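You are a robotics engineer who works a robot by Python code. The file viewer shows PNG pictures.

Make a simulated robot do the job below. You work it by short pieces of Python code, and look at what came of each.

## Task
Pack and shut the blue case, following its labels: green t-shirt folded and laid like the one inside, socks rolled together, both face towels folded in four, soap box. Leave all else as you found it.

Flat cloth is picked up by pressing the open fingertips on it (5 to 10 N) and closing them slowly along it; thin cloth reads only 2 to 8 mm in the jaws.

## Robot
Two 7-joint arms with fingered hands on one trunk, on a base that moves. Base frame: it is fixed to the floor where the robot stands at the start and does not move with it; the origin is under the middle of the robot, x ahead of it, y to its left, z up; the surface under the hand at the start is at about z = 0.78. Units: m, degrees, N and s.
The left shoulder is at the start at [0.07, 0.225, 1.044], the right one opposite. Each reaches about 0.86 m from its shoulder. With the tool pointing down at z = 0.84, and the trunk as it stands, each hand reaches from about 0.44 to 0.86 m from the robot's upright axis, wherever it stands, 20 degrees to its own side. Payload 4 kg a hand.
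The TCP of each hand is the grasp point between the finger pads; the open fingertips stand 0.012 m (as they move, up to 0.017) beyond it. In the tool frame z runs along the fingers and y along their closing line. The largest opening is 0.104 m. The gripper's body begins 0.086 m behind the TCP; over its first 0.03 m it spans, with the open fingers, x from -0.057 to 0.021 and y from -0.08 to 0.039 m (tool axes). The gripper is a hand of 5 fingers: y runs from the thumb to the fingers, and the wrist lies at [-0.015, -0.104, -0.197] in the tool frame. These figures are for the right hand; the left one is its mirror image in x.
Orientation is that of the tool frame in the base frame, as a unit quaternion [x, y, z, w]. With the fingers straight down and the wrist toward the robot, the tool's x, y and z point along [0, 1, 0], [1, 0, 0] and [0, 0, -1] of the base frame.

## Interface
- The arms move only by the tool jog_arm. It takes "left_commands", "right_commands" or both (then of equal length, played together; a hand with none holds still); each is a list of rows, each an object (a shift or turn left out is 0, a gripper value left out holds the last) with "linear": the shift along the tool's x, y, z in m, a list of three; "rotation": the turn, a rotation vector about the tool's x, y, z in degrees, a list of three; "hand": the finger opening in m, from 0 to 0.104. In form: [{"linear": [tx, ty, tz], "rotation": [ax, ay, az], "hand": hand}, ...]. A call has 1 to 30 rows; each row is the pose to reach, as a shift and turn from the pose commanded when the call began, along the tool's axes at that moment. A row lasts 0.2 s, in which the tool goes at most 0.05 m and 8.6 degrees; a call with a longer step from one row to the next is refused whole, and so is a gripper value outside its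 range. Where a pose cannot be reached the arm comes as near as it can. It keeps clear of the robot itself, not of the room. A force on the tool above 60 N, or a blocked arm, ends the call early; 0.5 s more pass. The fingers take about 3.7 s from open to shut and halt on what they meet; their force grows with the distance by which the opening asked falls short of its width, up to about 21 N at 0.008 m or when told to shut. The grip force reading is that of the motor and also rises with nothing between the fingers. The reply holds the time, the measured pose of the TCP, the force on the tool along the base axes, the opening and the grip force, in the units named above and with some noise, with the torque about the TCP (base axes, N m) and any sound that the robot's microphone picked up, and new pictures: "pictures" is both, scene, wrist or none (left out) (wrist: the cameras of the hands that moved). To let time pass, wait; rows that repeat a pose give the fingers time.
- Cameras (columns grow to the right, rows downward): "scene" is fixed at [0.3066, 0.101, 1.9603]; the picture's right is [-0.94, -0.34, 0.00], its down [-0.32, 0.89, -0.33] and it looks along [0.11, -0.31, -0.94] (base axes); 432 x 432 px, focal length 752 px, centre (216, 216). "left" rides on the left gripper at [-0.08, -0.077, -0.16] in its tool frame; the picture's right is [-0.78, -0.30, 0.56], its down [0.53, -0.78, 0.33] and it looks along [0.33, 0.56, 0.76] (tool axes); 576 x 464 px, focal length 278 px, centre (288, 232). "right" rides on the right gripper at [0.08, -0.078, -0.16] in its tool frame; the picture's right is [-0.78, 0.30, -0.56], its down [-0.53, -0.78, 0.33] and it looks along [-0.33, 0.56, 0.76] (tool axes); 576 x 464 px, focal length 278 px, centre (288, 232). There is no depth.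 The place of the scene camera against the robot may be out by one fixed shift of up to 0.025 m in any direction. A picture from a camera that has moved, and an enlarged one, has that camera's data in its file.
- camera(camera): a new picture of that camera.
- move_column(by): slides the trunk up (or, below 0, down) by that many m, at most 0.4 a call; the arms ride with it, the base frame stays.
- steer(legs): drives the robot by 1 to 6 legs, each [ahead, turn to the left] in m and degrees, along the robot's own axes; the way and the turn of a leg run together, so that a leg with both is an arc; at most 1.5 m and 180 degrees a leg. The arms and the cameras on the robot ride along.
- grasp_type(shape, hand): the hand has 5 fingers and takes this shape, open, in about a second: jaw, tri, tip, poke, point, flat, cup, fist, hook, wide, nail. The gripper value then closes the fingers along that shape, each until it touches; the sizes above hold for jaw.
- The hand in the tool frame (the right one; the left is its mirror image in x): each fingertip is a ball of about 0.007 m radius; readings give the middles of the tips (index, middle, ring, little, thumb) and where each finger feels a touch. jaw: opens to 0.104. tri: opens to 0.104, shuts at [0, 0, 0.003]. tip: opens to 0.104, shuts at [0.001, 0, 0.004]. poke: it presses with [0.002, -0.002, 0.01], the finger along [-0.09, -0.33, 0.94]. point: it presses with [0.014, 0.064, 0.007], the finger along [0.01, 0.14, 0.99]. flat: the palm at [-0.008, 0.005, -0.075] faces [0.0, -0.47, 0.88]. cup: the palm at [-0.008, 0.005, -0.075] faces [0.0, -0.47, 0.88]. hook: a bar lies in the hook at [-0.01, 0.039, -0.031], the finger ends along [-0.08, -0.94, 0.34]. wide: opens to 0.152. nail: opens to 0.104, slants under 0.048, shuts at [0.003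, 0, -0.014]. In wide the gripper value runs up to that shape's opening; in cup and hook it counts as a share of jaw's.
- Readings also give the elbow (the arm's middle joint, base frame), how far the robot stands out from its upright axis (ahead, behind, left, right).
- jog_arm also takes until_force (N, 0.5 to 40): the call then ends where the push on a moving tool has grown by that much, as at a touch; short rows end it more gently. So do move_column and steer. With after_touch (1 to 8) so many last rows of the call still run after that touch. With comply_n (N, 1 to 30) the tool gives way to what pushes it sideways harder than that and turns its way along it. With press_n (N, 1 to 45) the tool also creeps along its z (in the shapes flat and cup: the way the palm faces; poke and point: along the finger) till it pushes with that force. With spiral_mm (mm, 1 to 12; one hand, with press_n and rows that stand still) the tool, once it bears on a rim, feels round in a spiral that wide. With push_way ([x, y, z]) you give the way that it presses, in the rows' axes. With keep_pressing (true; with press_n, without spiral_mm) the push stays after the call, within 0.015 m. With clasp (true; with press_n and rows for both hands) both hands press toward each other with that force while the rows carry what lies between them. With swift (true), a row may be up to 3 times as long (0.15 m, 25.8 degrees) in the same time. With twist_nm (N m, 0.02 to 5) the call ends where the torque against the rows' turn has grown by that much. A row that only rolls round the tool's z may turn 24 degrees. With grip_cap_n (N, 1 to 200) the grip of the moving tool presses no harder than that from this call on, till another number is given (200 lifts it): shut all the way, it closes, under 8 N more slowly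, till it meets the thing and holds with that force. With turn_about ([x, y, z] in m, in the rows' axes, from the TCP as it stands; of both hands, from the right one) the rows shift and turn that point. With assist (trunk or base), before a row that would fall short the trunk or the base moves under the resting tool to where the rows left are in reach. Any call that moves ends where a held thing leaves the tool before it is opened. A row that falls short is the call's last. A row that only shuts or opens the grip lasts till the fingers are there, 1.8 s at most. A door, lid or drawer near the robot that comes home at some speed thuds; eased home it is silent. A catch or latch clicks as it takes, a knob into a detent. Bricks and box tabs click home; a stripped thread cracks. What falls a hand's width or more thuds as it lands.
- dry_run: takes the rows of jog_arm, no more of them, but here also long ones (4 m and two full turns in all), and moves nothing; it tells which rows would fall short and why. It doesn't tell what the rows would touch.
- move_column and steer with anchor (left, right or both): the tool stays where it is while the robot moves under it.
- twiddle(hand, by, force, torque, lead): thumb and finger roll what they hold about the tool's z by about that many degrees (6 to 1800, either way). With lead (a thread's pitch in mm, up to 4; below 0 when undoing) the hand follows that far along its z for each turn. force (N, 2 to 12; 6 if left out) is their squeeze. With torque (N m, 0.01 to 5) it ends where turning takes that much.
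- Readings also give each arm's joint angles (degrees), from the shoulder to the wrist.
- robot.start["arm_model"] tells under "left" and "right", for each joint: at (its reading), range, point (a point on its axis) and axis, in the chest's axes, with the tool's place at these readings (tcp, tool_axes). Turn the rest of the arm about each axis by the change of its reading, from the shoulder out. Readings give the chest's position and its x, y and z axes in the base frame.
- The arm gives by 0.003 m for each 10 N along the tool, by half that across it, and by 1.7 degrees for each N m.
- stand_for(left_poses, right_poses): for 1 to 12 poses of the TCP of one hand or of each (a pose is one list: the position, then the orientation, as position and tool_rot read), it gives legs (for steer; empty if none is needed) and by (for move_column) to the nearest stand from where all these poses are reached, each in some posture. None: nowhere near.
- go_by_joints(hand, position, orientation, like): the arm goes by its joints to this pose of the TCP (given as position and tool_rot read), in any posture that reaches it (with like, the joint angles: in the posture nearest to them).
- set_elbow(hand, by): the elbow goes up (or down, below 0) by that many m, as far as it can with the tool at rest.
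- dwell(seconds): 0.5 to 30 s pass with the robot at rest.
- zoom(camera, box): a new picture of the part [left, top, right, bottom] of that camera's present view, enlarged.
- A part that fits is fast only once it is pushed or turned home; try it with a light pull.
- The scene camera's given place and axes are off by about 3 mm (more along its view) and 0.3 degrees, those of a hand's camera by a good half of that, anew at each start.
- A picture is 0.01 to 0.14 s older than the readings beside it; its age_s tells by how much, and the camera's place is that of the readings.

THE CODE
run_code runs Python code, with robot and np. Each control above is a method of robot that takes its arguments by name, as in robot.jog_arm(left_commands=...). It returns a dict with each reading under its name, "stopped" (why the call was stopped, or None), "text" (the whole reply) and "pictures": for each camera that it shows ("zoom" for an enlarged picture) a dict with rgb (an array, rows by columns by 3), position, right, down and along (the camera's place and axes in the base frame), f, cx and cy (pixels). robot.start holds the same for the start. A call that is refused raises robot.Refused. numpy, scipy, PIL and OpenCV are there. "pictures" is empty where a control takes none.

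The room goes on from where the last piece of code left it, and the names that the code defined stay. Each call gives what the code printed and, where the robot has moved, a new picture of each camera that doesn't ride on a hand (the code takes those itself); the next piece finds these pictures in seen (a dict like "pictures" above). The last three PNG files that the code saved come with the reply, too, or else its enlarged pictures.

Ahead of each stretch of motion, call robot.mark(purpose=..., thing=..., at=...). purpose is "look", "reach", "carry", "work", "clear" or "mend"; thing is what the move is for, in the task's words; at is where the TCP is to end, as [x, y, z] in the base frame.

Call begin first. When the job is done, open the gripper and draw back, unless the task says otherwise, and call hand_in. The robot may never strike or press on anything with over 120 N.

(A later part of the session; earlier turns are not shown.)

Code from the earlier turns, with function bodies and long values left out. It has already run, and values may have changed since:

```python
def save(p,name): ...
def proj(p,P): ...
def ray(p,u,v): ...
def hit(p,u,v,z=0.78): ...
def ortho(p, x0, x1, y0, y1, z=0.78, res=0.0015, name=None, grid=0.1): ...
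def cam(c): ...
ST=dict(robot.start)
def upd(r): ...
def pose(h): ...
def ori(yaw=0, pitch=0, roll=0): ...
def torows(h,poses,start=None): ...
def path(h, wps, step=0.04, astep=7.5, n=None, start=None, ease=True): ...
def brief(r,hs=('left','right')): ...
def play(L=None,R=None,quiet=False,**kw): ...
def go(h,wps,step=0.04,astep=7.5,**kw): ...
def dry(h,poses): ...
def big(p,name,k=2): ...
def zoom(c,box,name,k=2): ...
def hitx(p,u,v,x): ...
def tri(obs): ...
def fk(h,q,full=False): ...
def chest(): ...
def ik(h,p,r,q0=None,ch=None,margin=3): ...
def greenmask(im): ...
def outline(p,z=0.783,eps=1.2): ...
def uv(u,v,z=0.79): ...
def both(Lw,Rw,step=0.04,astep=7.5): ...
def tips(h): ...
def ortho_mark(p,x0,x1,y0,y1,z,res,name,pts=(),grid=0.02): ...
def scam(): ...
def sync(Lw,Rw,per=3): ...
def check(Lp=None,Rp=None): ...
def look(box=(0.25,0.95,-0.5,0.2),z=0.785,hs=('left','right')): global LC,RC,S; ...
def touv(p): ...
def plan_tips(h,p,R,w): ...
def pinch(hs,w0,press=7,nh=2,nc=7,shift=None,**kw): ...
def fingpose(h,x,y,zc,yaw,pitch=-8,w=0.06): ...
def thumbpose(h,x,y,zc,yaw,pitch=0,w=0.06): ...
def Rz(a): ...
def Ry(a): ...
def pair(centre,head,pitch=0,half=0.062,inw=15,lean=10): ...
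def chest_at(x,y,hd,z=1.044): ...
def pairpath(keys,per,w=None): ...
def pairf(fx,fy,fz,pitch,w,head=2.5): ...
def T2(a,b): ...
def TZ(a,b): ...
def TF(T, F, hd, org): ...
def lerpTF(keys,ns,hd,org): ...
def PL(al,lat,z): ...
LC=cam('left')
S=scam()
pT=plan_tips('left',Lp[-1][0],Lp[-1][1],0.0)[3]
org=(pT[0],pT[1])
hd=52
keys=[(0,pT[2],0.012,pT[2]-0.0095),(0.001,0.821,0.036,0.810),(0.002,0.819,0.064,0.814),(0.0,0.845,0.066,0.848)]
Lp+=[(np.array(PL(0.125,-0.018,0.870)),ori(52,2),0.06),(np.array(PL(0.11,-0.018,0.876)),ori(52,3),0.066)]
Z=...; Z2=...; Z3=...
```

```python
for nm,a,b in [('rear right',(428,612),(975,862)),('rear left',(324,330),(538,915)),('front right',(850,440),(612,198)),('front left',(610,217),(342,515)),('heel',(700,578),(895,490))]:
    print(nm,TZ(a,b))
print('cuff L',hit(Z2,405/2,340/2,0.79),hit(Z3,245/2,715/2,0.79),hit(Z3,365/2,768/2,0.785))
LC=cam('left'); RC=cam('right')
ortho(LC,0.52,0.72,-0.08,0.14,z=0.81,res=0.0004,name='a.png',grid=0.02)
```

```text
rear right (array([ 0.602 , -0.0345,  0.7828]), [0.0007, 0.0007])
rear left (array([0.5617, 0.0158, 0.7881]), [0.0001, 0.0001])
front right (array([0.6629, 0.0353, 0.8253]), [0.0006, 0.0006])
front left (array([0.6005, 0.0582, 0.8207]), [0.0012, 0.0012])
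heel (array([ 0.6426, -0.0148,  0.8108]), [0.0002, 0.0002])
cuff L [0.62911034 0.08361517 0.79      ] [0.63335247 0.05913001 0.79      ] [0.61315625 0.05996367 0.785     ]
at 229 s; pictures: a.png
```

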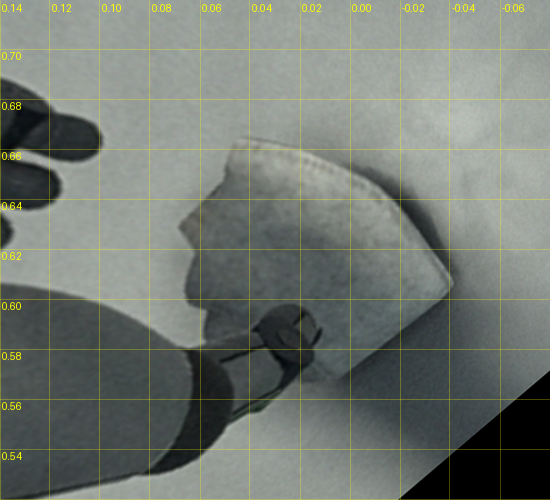

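```python
org=(0.612,0.015); hd=53
k0=(-0.049,0.789,0.069,0.7885)
a=TF(k0[:2],k0[2:],hd,org); a=(a[0],a[1],0.104)
robot.mark(purpose='reach',thing='socks',at=[round(float(x),3) for x in a[0]])
Lp=sync([((a[0][0]+0.003,a[0][1]+0.002,0.858),ori(53,1),0.104),((a[0][0],a[0][1],0.825),a[1],0.104),a],None,[6,3,3])[0]
for p,hd_ in [((0.605,0.555,0.80),92),((0.605,0.555,0.93),92),((0.61,0.30,0.95),75)]:
    q,e,ea,el=ik('left',p,ori(hd_,0)); print(p,np.round(q),round(e,1),round(ea,1),np.round(el,2))
if check(Lp): 
    r=play(Lp)
    Z=zoom('right',[190,110,330,223],'a.png'); Z2=zoom('left',[170,150,450,375],'b.png'); Z3=zoom('scene',[0,300,90,390],'c.png')
    print(np.round(tips('left'),4))
```

```text
(0.605, 0.555, 0.8) [  92.   41. -102.   69.   60.  -91.  107.] 0.0 0.0 [0.29 0.5  1.05]
(0.605, 0.555, 0.93) [ 103.   40.  -99.   67.   63. -101.   98.] 0.0 0.0 [0.29 0.49 1.1 ]
(0.61, 0.3, 0.95) [ 106.   23.  -94.   87.   71. -112.  116.] 0.0 0.0 [0.35 0.42 1.13]
t 232.3 stopped: None
  left [0.6187 0.0231 0.7922] y [ 0.6   0.8  -0.01] z [-0.   -0.01 -1.  ] F [-1.2, -1.1, -1.0] w 0.1013 gf 0.0 J [87.6, -12.1, -97.1, 72.6, 58.6, -102.7, 121.2] elb [0.419, 0.232, 1.028]
   left joints allow a turn about the tool's z of: [190.0, -20.0]
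[[ 0.6591  0.0645  0.7891]
 [ 0.646   0.0766  0.788 ]
 [ 0.6321  0.0869  0.7923]
 [ 0.6187  0.0949  0.8111]
 [ 0.5822 -0.0248  0.7906]]
at 232 s; pictures: scene, a.png, b.png, c.png
```

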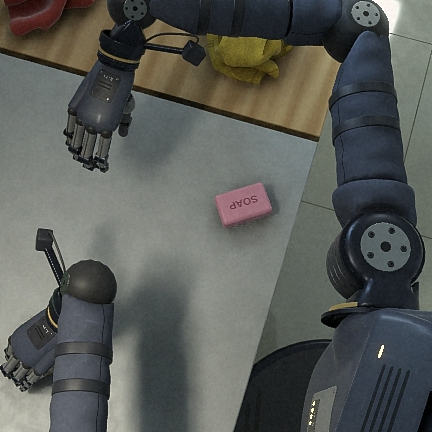

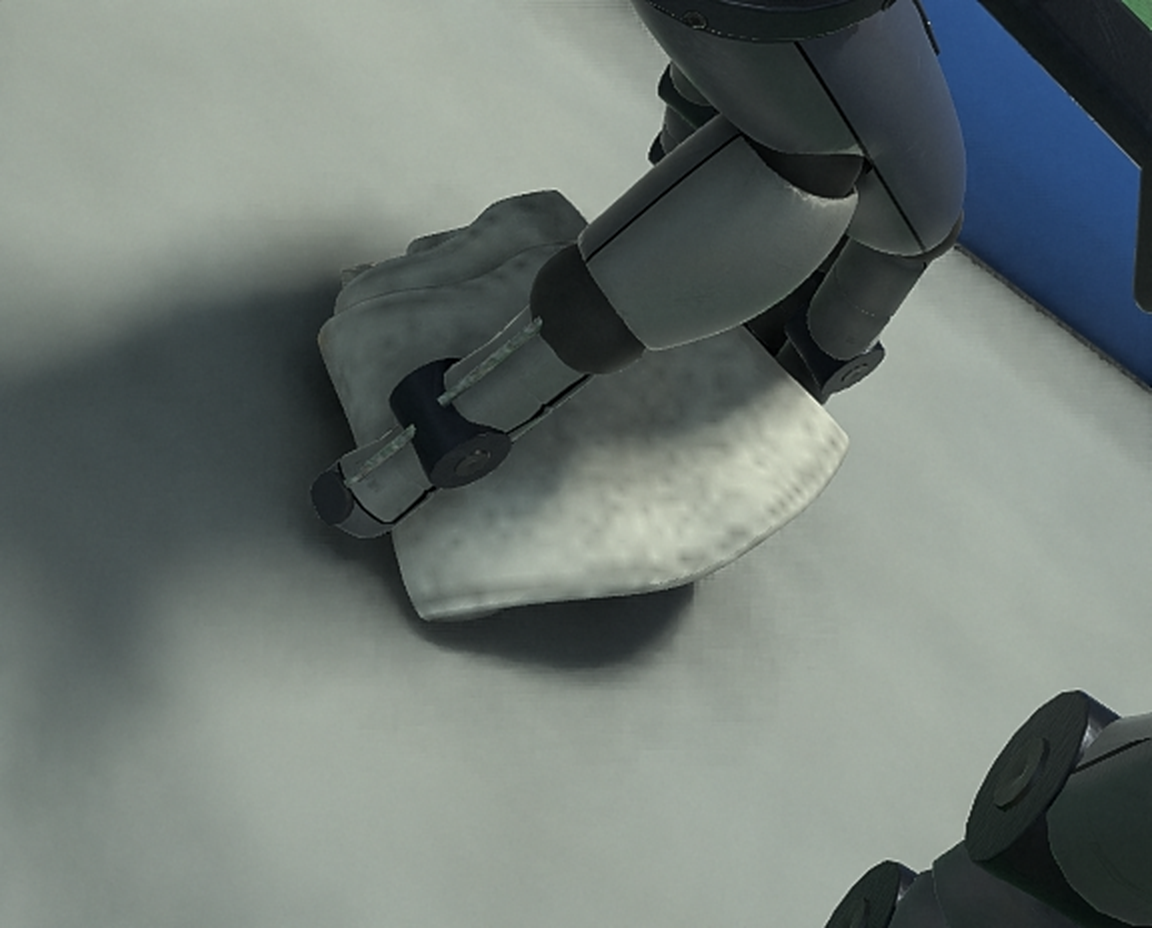

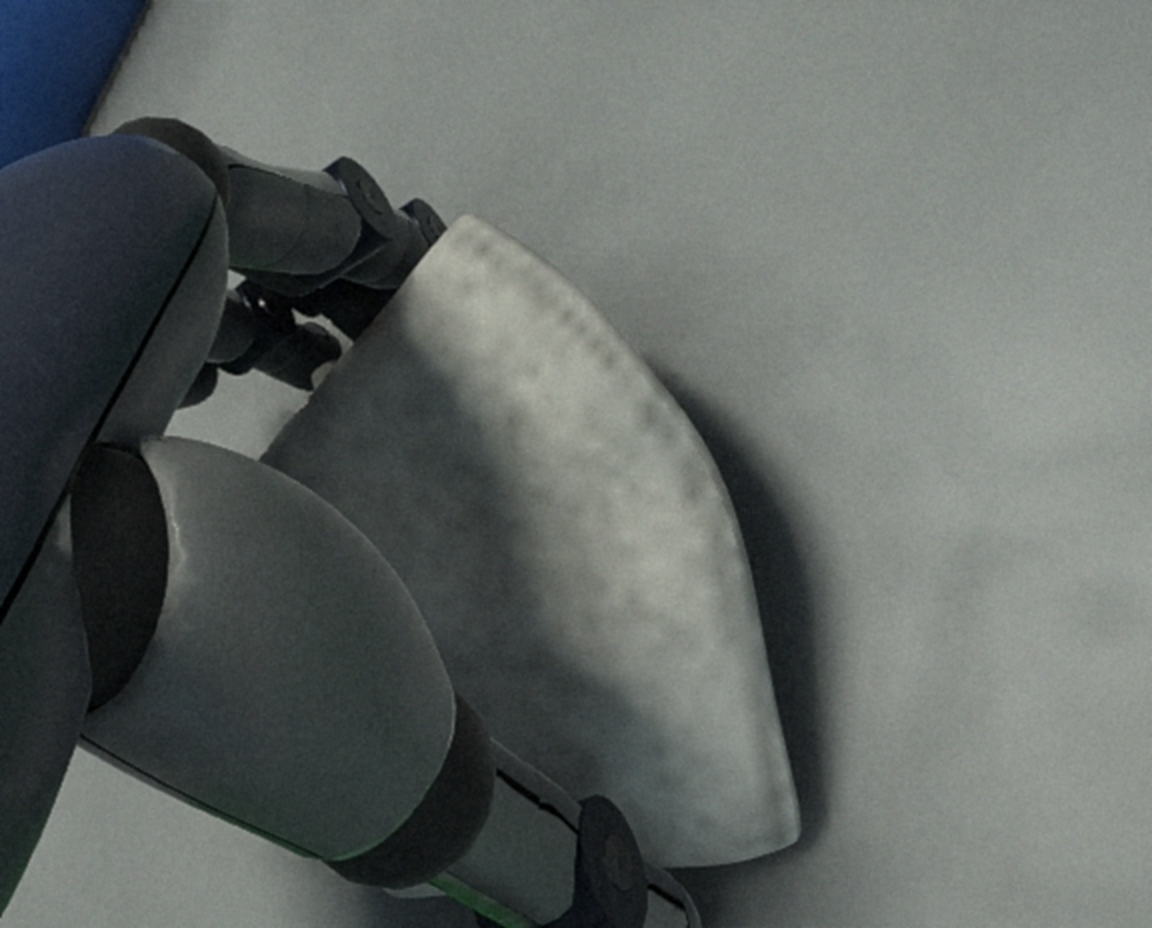

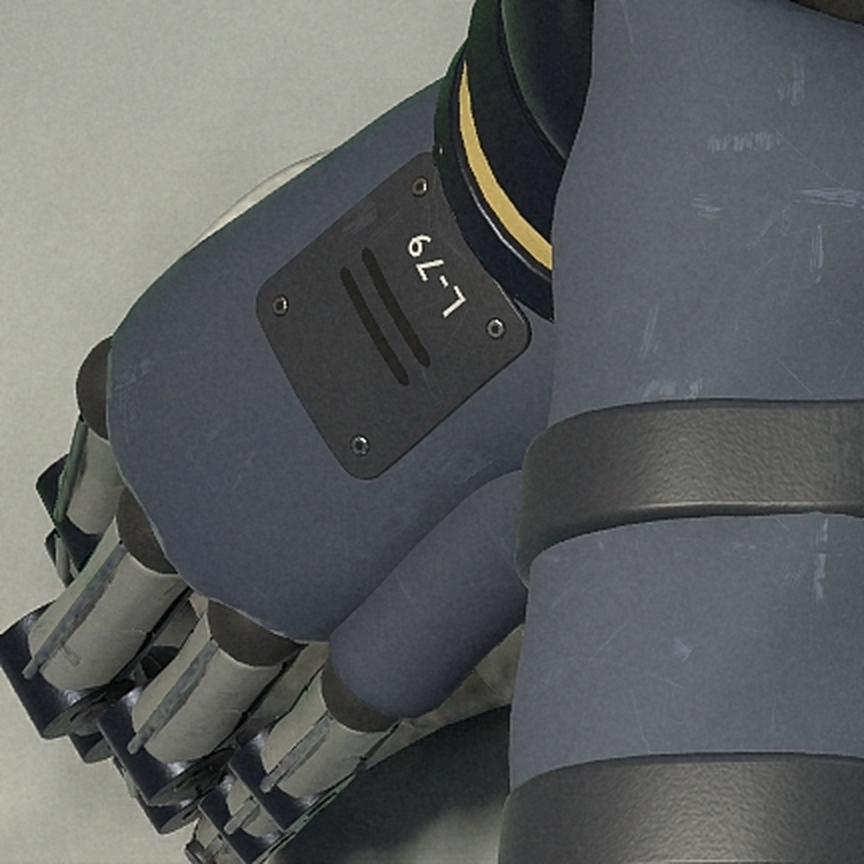

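```python
keys=[(-0.049,0.789,0.068,0.7885),(-0.040,0.7885,0.044,0.7885),(-0.026,0.7895,0.018,0.795)]
Lp=lerpTF(keys,[6,8],hd,org); Lp+=[Lp[-1]]
robot.mark(purpose='reach',thing='socks',at=[round(float(x),3) for x in Lp[-1][0]])
r=play(Lp,grip_cap_n=10)
Z=zoom('right',[190,110,330,223],'a.png'); Z2=zoom('left',[190,160,430,353],'b.png'); Z3=zoom('scene',[0,300,90,390],'c.png')
print(np.round(tips('left'),4))
```

```text
t 235.7 stopped: None
  left [0.6096 0.0114 0.7963] y [0.6  0.79 0.13] z [ 0.07  0.1  -0.99] F [-0.5, 0.2, 0.4] w 0.0307 gf 7.4 J [87.6, -16.5, -99.4, 72.5, 54.6, -107.8, 124.1] elb [0.418, 0.207, 1.027]
   left joints allow a turn about the tool's z of: [190.0, -10.0]
[[ 0.6268  0.0224  0.7959]
 [ 0.613   0.0345  0.7955]
 [ 0.5983  0.0412  0.7983]
 [ 0.6013  0.0695  0.8151]
 [ 0.5973 -0.0048  0.7916]]
at 236 s; pictures: scene, a.png, b.png, c.png
```

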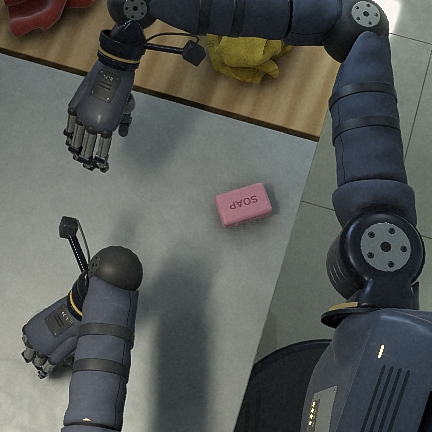

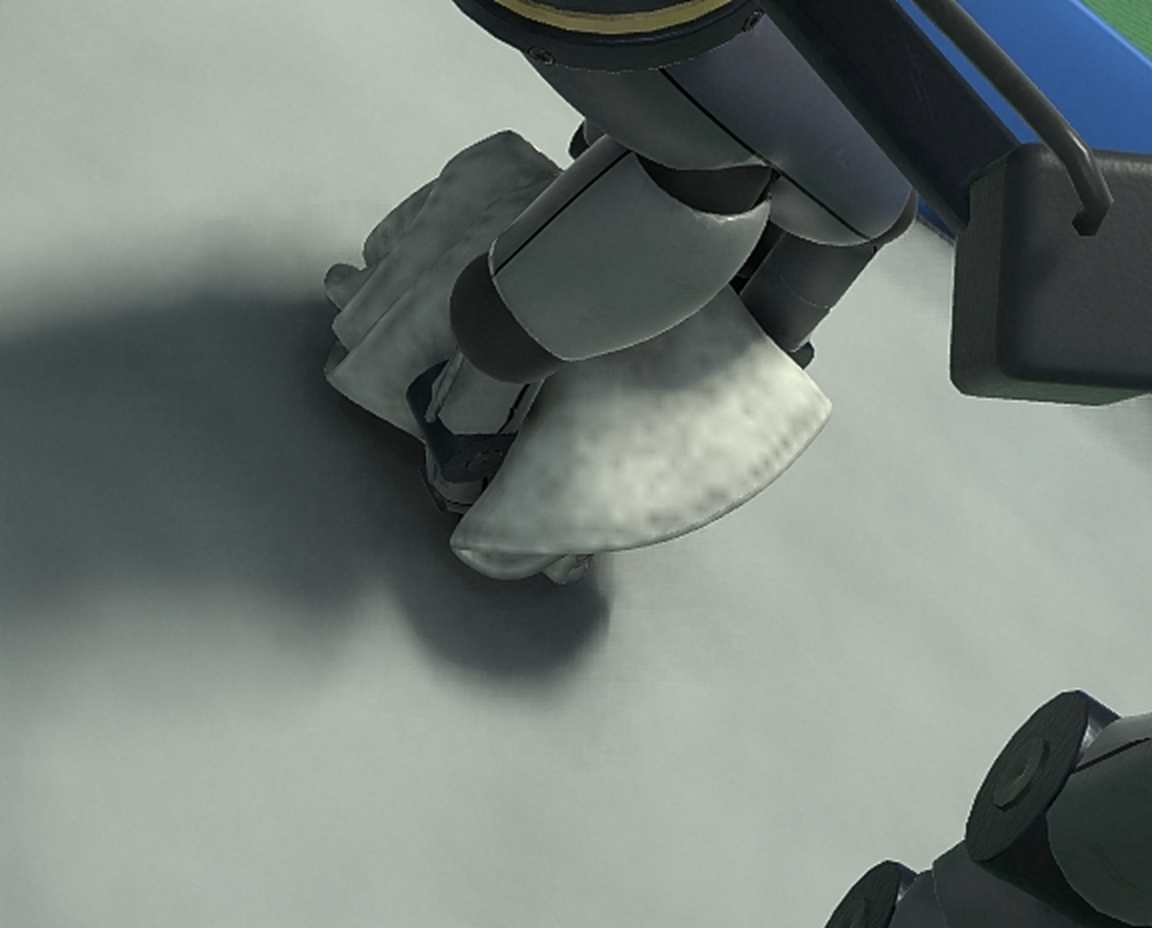

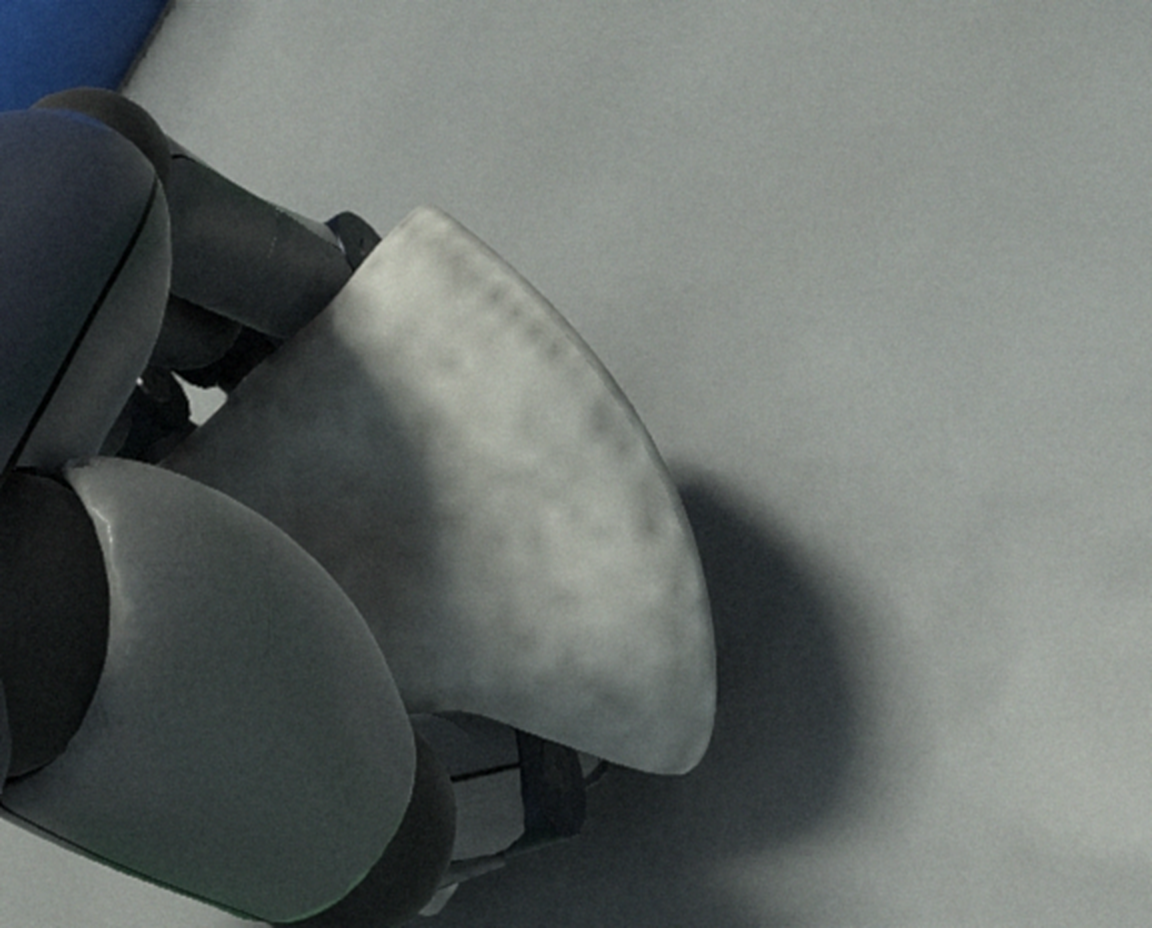

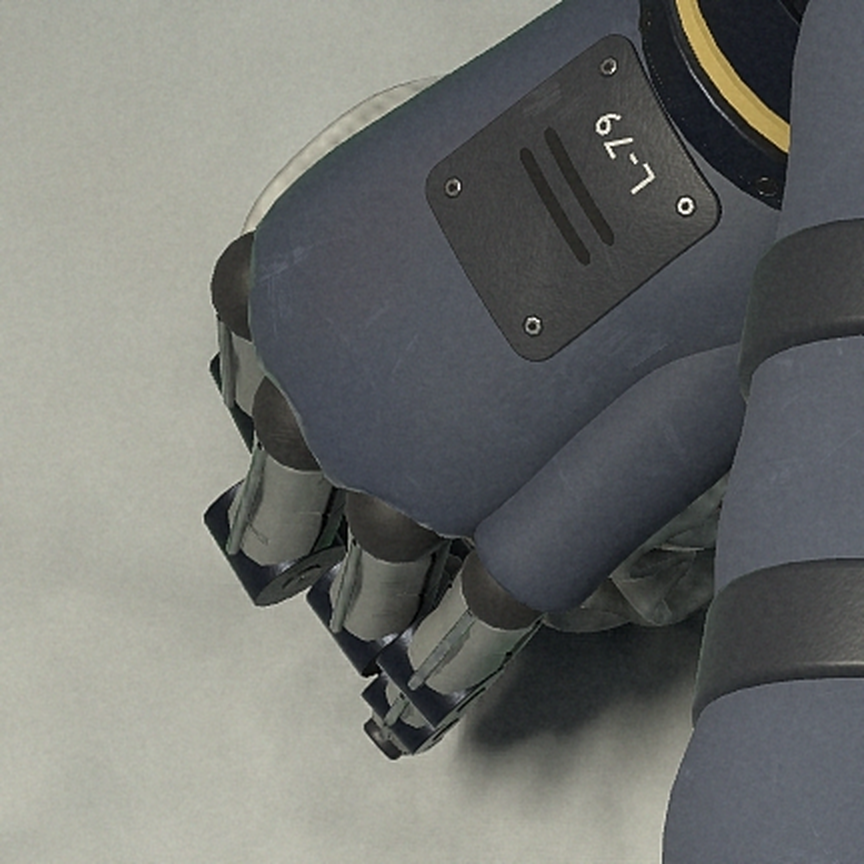

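```python
robot.mark(purpose='carry',thing='socks',at=[0.605,0.555,0.80])
Lp=path('left',[((0.61,0.014,0.84),ori(53,4),0.026),((0.612,0.08,0.92),ori(57,0),0.026),((0.612,0.20,0.945),ori(66,-3),0.026)],step=0.04)
if check(Lp): 
    r=play(Lp)
    RC=cam('right'); big(RC,'a.png'); LC=cam('left'); big(LC,'b.png')
    uv,_=proj(RC,pose('left')[0]); print(uv)
    Z=zoom('right',[int(uv[0]-50),max(0,int(uv[1]-40)),int(uv[0]+50),max(0,int(uv[1]-40))+81],'c.png')
```

```text
t 238.4 stopped: None
  left [0.6112 0.2005 0.9442] y [ 0.4   0.91 -0.06] z [-0.02 -0.05 -1.  ] F [-1.0, -2.2, 0.6] w 0.0267 gf 0.1 J [111.9, 12.9, -100.9, 86.0, 82.8, -103.4, 119.0] elb [0.368, 0.367, 1.161]
   left joints allow a turn about the tool's z of: [200.0, -70.0]
[320.71751965  50.81228094]
at 239 s; pictures: scene, a.png, b.png, c.png
```

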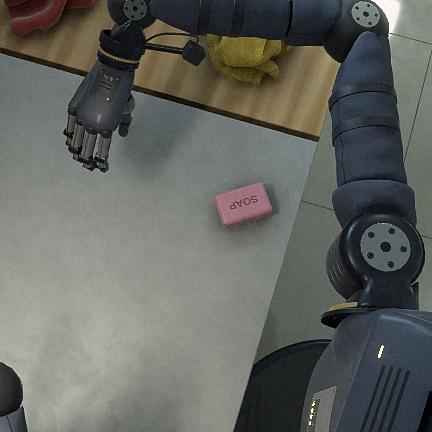

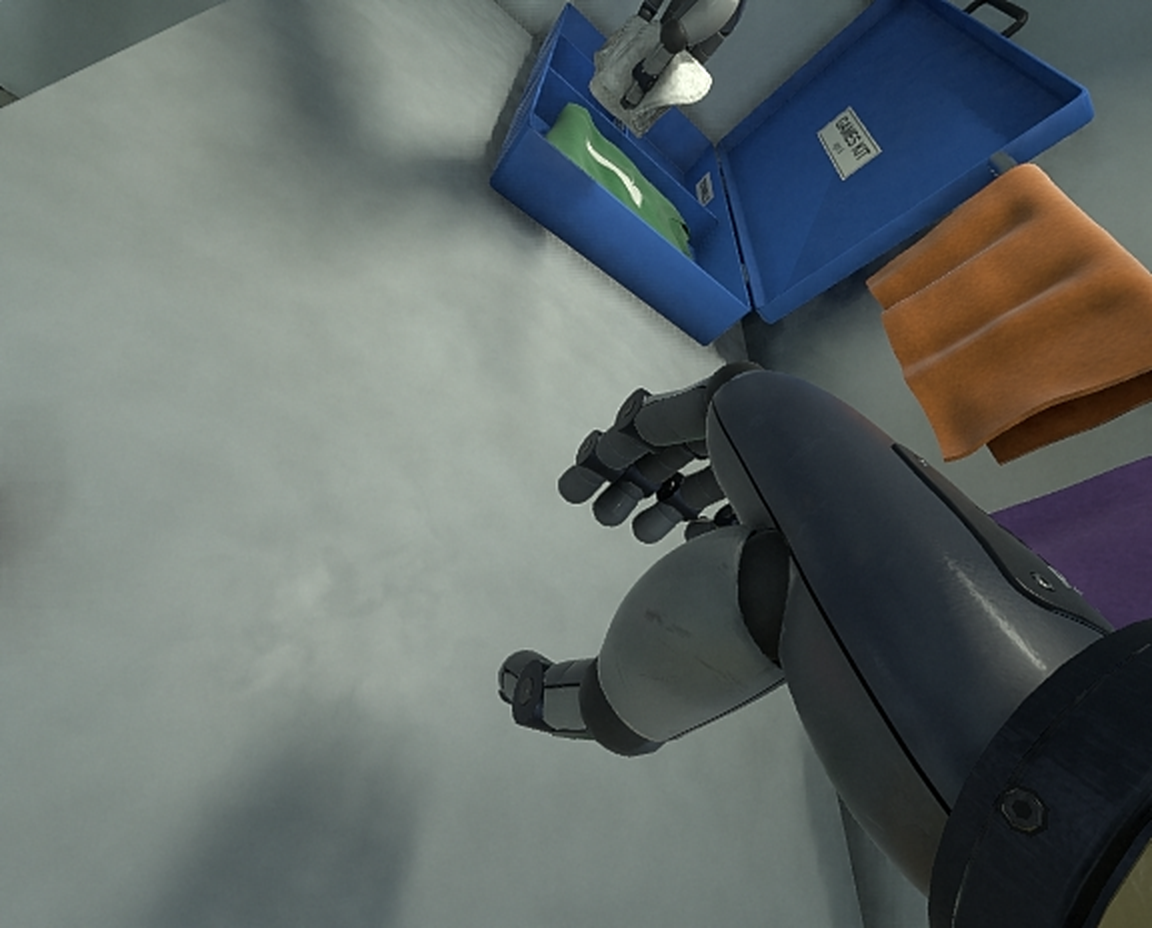

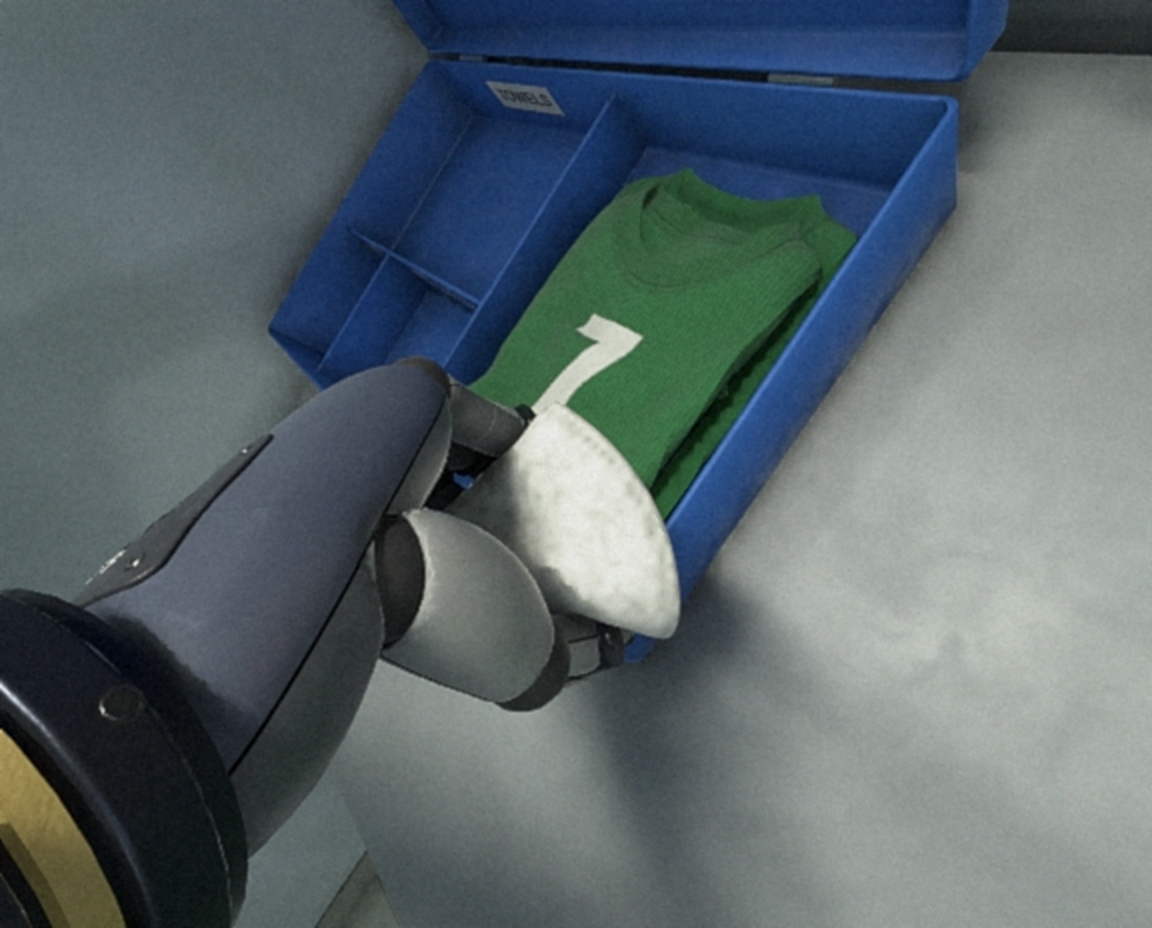

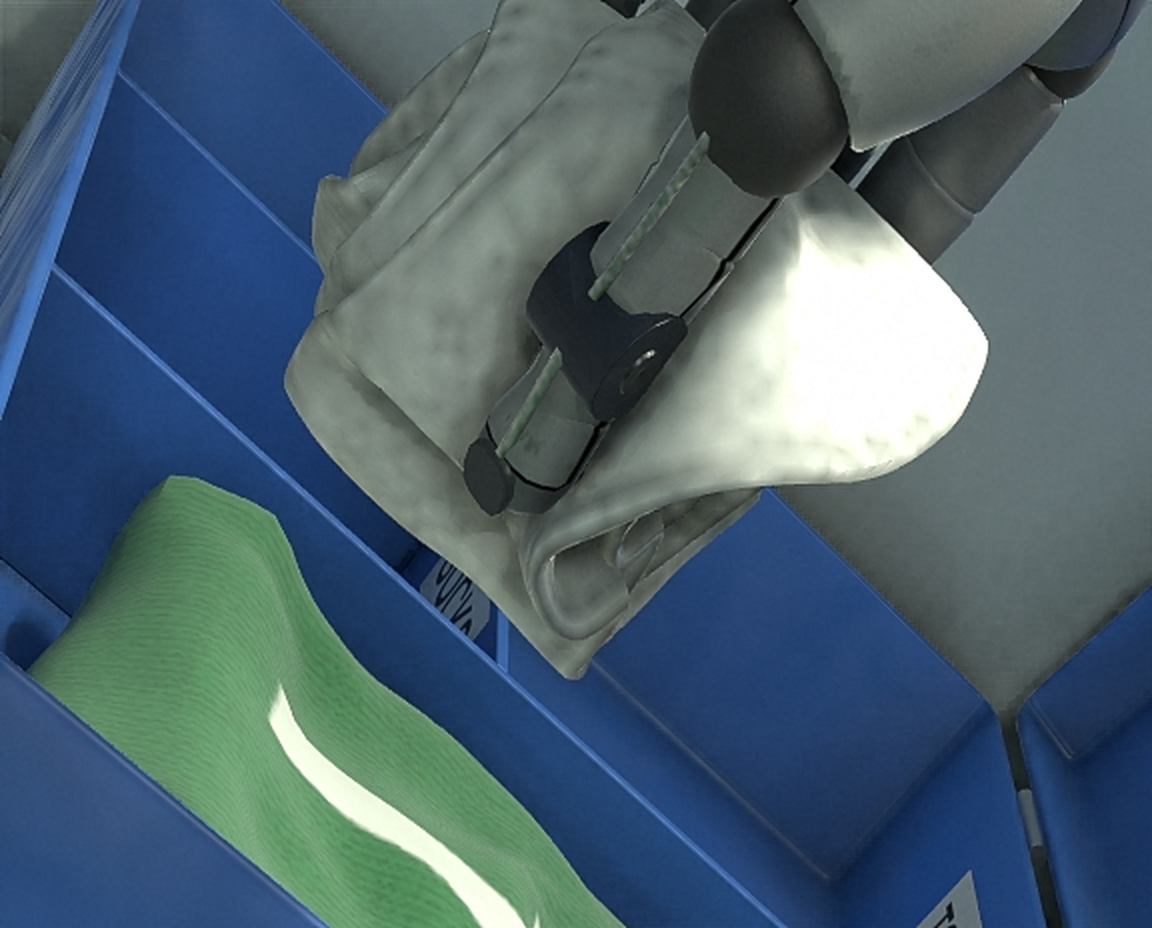

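```python
for nm,(u,v),z in [('main back',(615,95),0.832),('main/cross',(478,305),0.832),('cross left',(352,230),0.832),('cross/soap',(388,252),0.832),('soap front',(318,368),0.832),('front left rim',(269,330),0.855),('back left rim',(430,62),0.855),('back right rim',(955,98),0.855),('towel floor bl',(473,113),0.785),('towel floor br',(585,132),0.785)]:
    print(nm,np.round(hit(LC,u/2,v/2,z),3))
ortho(LC,0.48,0.92,0.2,0.78,z=0.832,res=0.0006,name='a.png',grid=0.05)
```

```text
main back [0.861 0.493 0.832]
main/cross [0.669 0.49  0.832]
cross left [0.66  0.751 0.832]
cross/soap [0.663 0.659 0.832]
soap front [0.528 0.652 0.832]
front left rim [0.523 0.738 0.855]
back left rim [0.845 0.75  0.855]
back right rim [0.871 0.242 0.855]
towel floor bl [0.847 0.76  0.785]
towel floor br [0.857 0.566 0.785]
at 239 s; pictures: a.png
```

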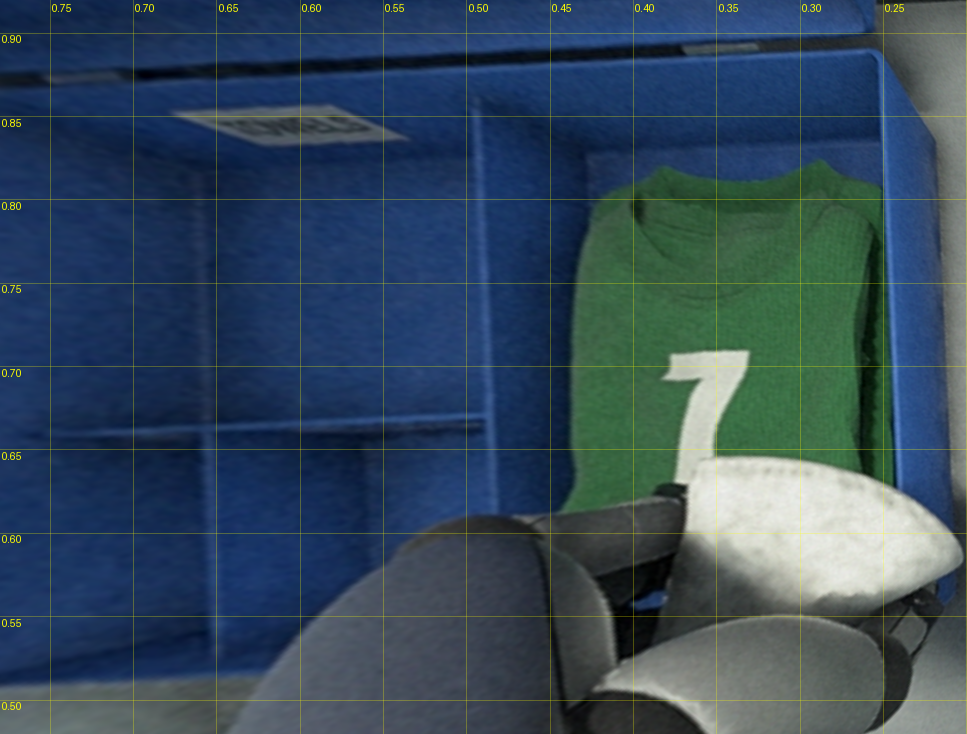

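```python
Lp=path('left',[((0.607,0.44,0.945),ori(84,0),0.026),((0.603,0.545,0.925),ori(92,4),0.026),((0.603,0.555,0.885),ori(92,5),0.026)],step=0.04)
if check(Lp): 
    r=play(Lp)
    LC=cam('left'); big(LC,'a.png'); RC=cam('right')
    ortho_mark(LC,0.48,0.80,0.42,0.76,0.834,0.0004,'b.png',pts=tips('left'),grid=0.02)
```

```text
t 241.3 stopped: None
  left [0.6038 0.5555 0.8856] y [-0.03  1.    0.09] z [ 0.    0.09 -1.  ] F [-1.5, -1.5, -1.3] w 0.0256 gf 4.8 J [108.4, 38.4, -117.2, 72.1, 68.1, -92.7, 108.2] elb [0.29, 0.487, 1.119]
   left joints allow a turn about the tool's z of: [160.0, -50.0]
at 242 s; pictures: scene, a.png, b.png
```

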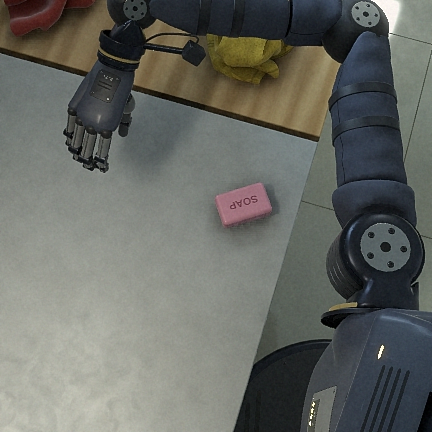

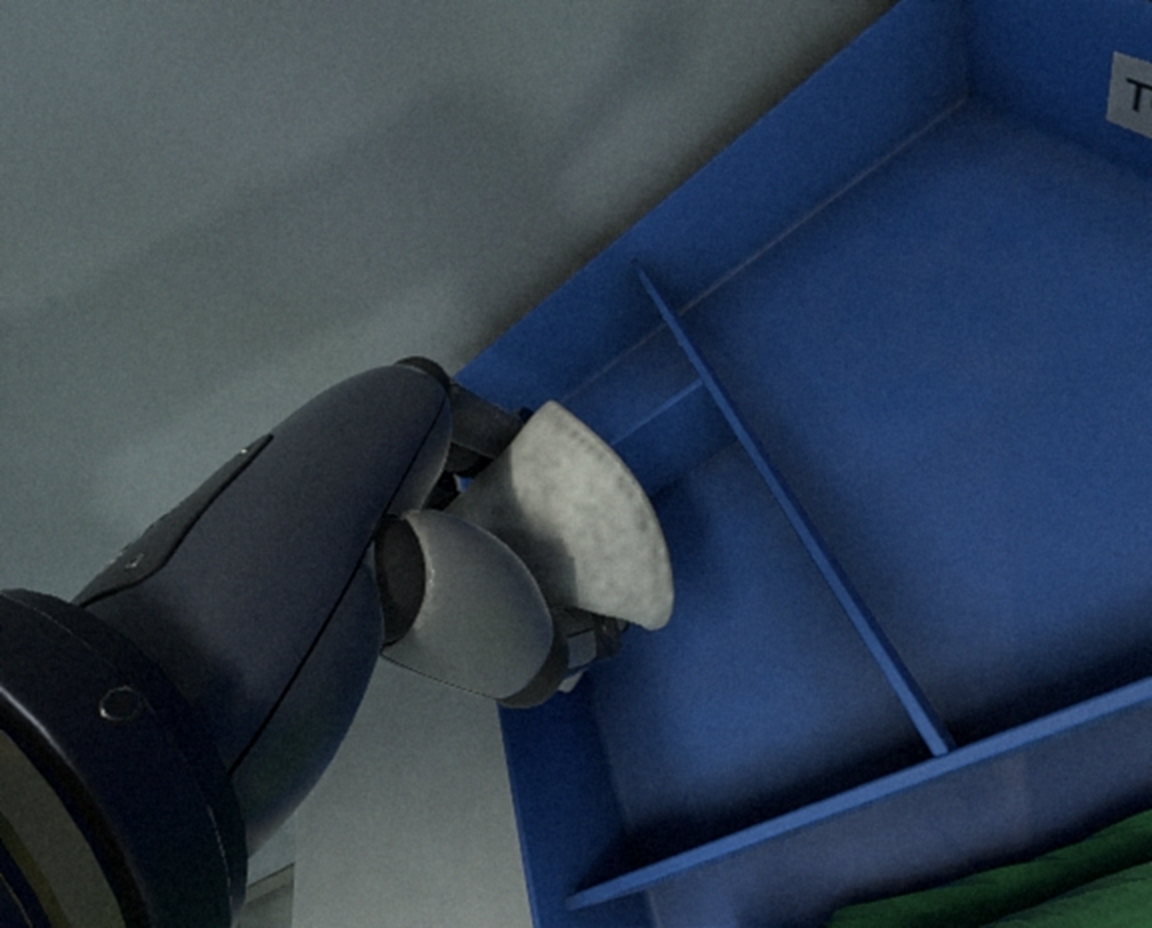

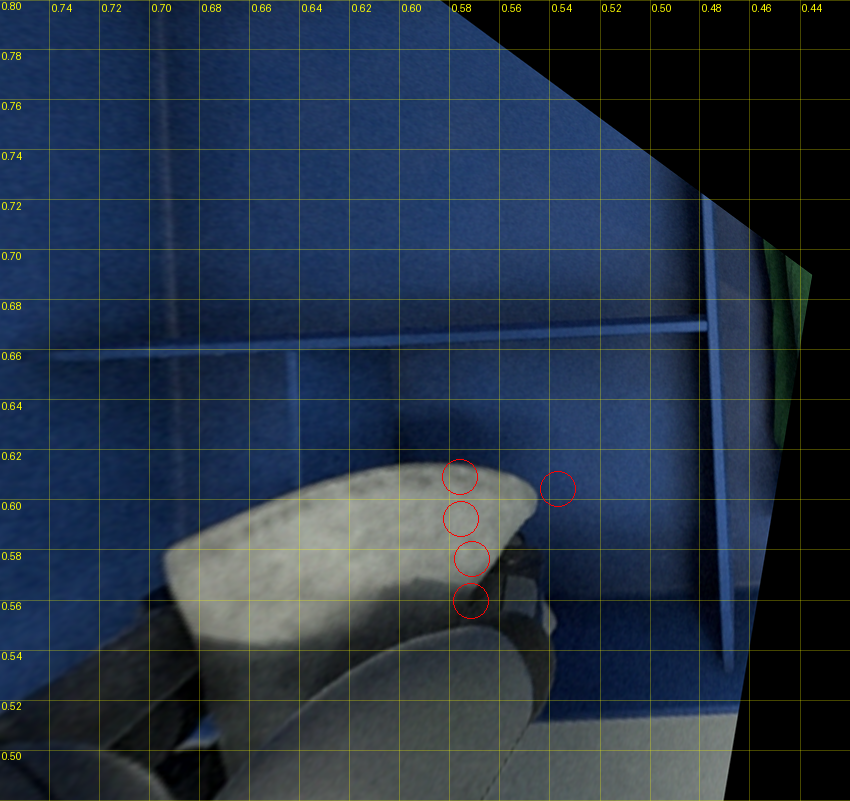

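```python
org=(0.604,0.552); hd=92
kA=(-0.020,0.7975,0.020,0.802)
a=TF(kA[:2],kA[2:],hd,org)
Lp=sync([((a[0][0],a[0][1],0.83),a[1],0.026),(a[0],a[1],0.026)],None,[3,3])[0]
r=play(Lp)
if not r['stopped']:
    robot.mark(purpose='clear',thing='socks',at=[0.603,0.56,0.93])
    Lp=lerpTF([kA,(-0.034,0.7965,0.046,0.797),(-0.044,0.800,0.064,0.803)],[7,5],hd,org)
    r=play(Lp)
    LC=cam('left'); big(LC,'a.png')
```

```text
t 243.2 stopped: None
  left [0.6042 0.5513 0.8034] y [-0.03  0.99  0.11] z [-0.01  0.11 -0.99] F [-0.1, -2.0, 1.5] w 0.0234 gf 0.1 J [100.3, 37.0, -119.1, 71.7, 64.8, -87.5, 114.8] elb [0.303, 0.484, 1.083]
   left joints allow a turn about the tool's z of: [160.0, -50.0]
t 246.0 stopped: None
  left [0.6029 0.5622 0.8056] y [-0.03  1.    0.03] z [-0.    0.03 -1.  ] F [0.1, -1.4, -0.3] w 0.0928 gf 0.0 J [100.0, 39.0, -116.8, 69.3, 67.4, -85.6, 110.2] elb [0.295, 0.491, 1.081]
   left joints allow a turn about the tool's z of: [150.0, -50.0]
at 246 s; pictures: scene, a.png
```

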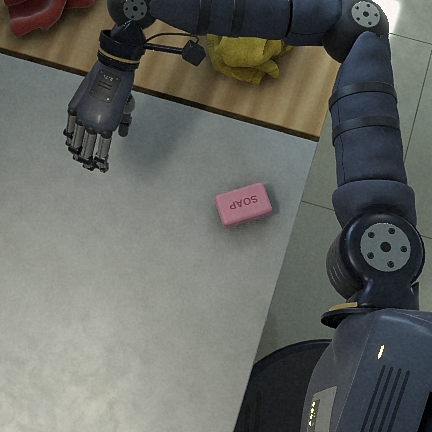

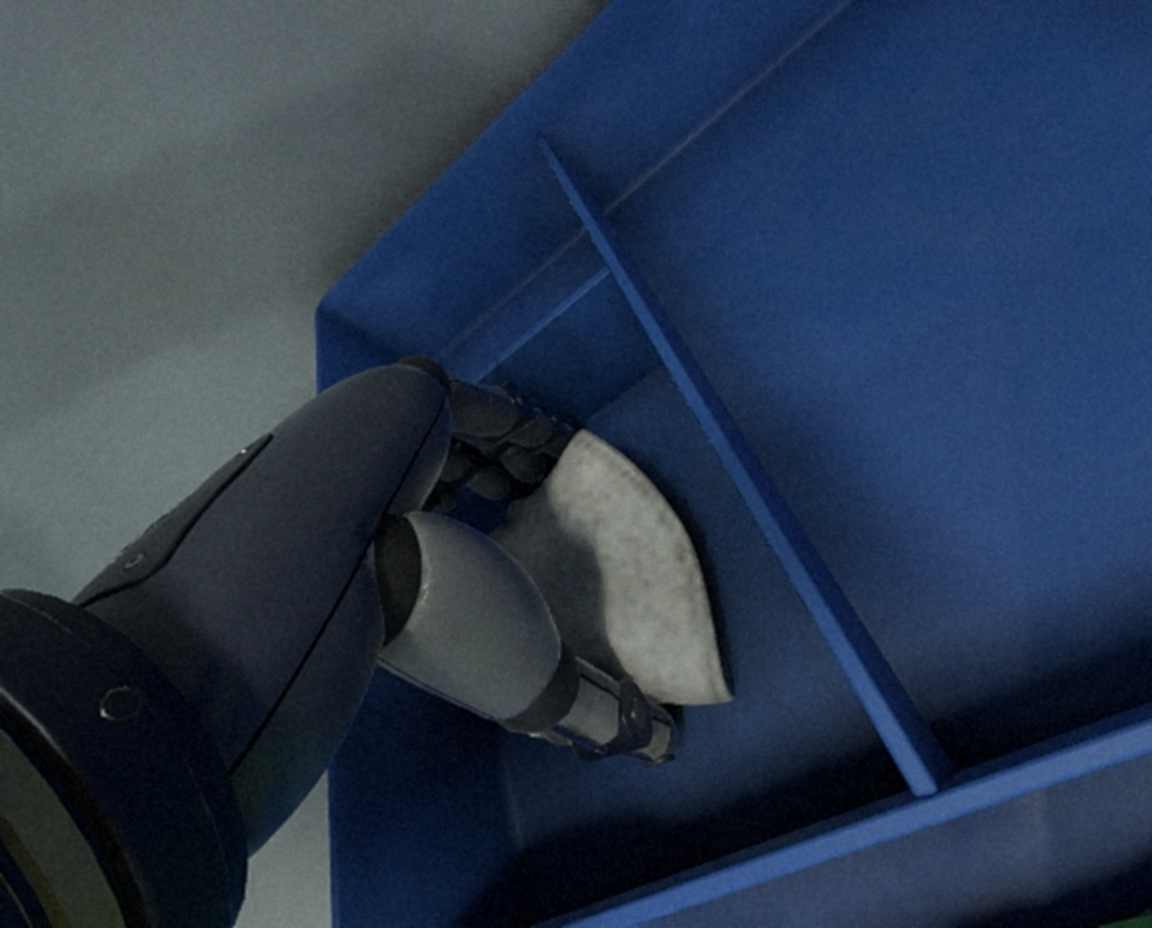

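```python
Lp=path('left',[((0.603,0.562,0.875),ori(92,2),0.093),((0.61,0.52,0.95),ori(80,4),0.08),((0.625,0.44,0.985),ori(58,10),0.06)],step=0.04)
robot.mark(purpose='clear',thing='socks',at=[0.625,0.44,0.985])
if check(Lp): 
    r=play(Lp)
    LC=cam('left'); big(LC,'a.png'); RC=cam('right')
    uv,_=proj(LC,np.array([0.60,0.555,0.81])); print(uv)
    Z=zoom('left',[int(uv[0]-55),int(uv[1]-44),int(uv[0]+55),int(uv[1]+45)],'b.png')
    Z3=zoom('right',[400,60,576,300],'c.png')
    print(ST['stands out'],ST['robot x, y, heading'],ST['trunk travel left (down, up)'])
```

```text
t 248.3 stopped: None
  left [0.6252 0.439  0.985 ] y [0.52 0.84 0.18] z [ 0.09  0.15 -0.98] F [-1.6, -0.3, 0.5] w 0.064 gf 5.1 J [119.5, 38.7, -112.0, 91.4, 65.5, -88.8, 92.6] elb [0.269, 0.482, 1.169]
   left joints allow a turn about the tool's z of: [160.0, -90.0]
[308.88726573 303.02982824]
[0.69, 0.27, 0.49, 0.62] [0.0819, 0.0036, 15.0] [-0.538, 0.402]
at 248 s; pictures: scene, a.png, b.png, c.png
```

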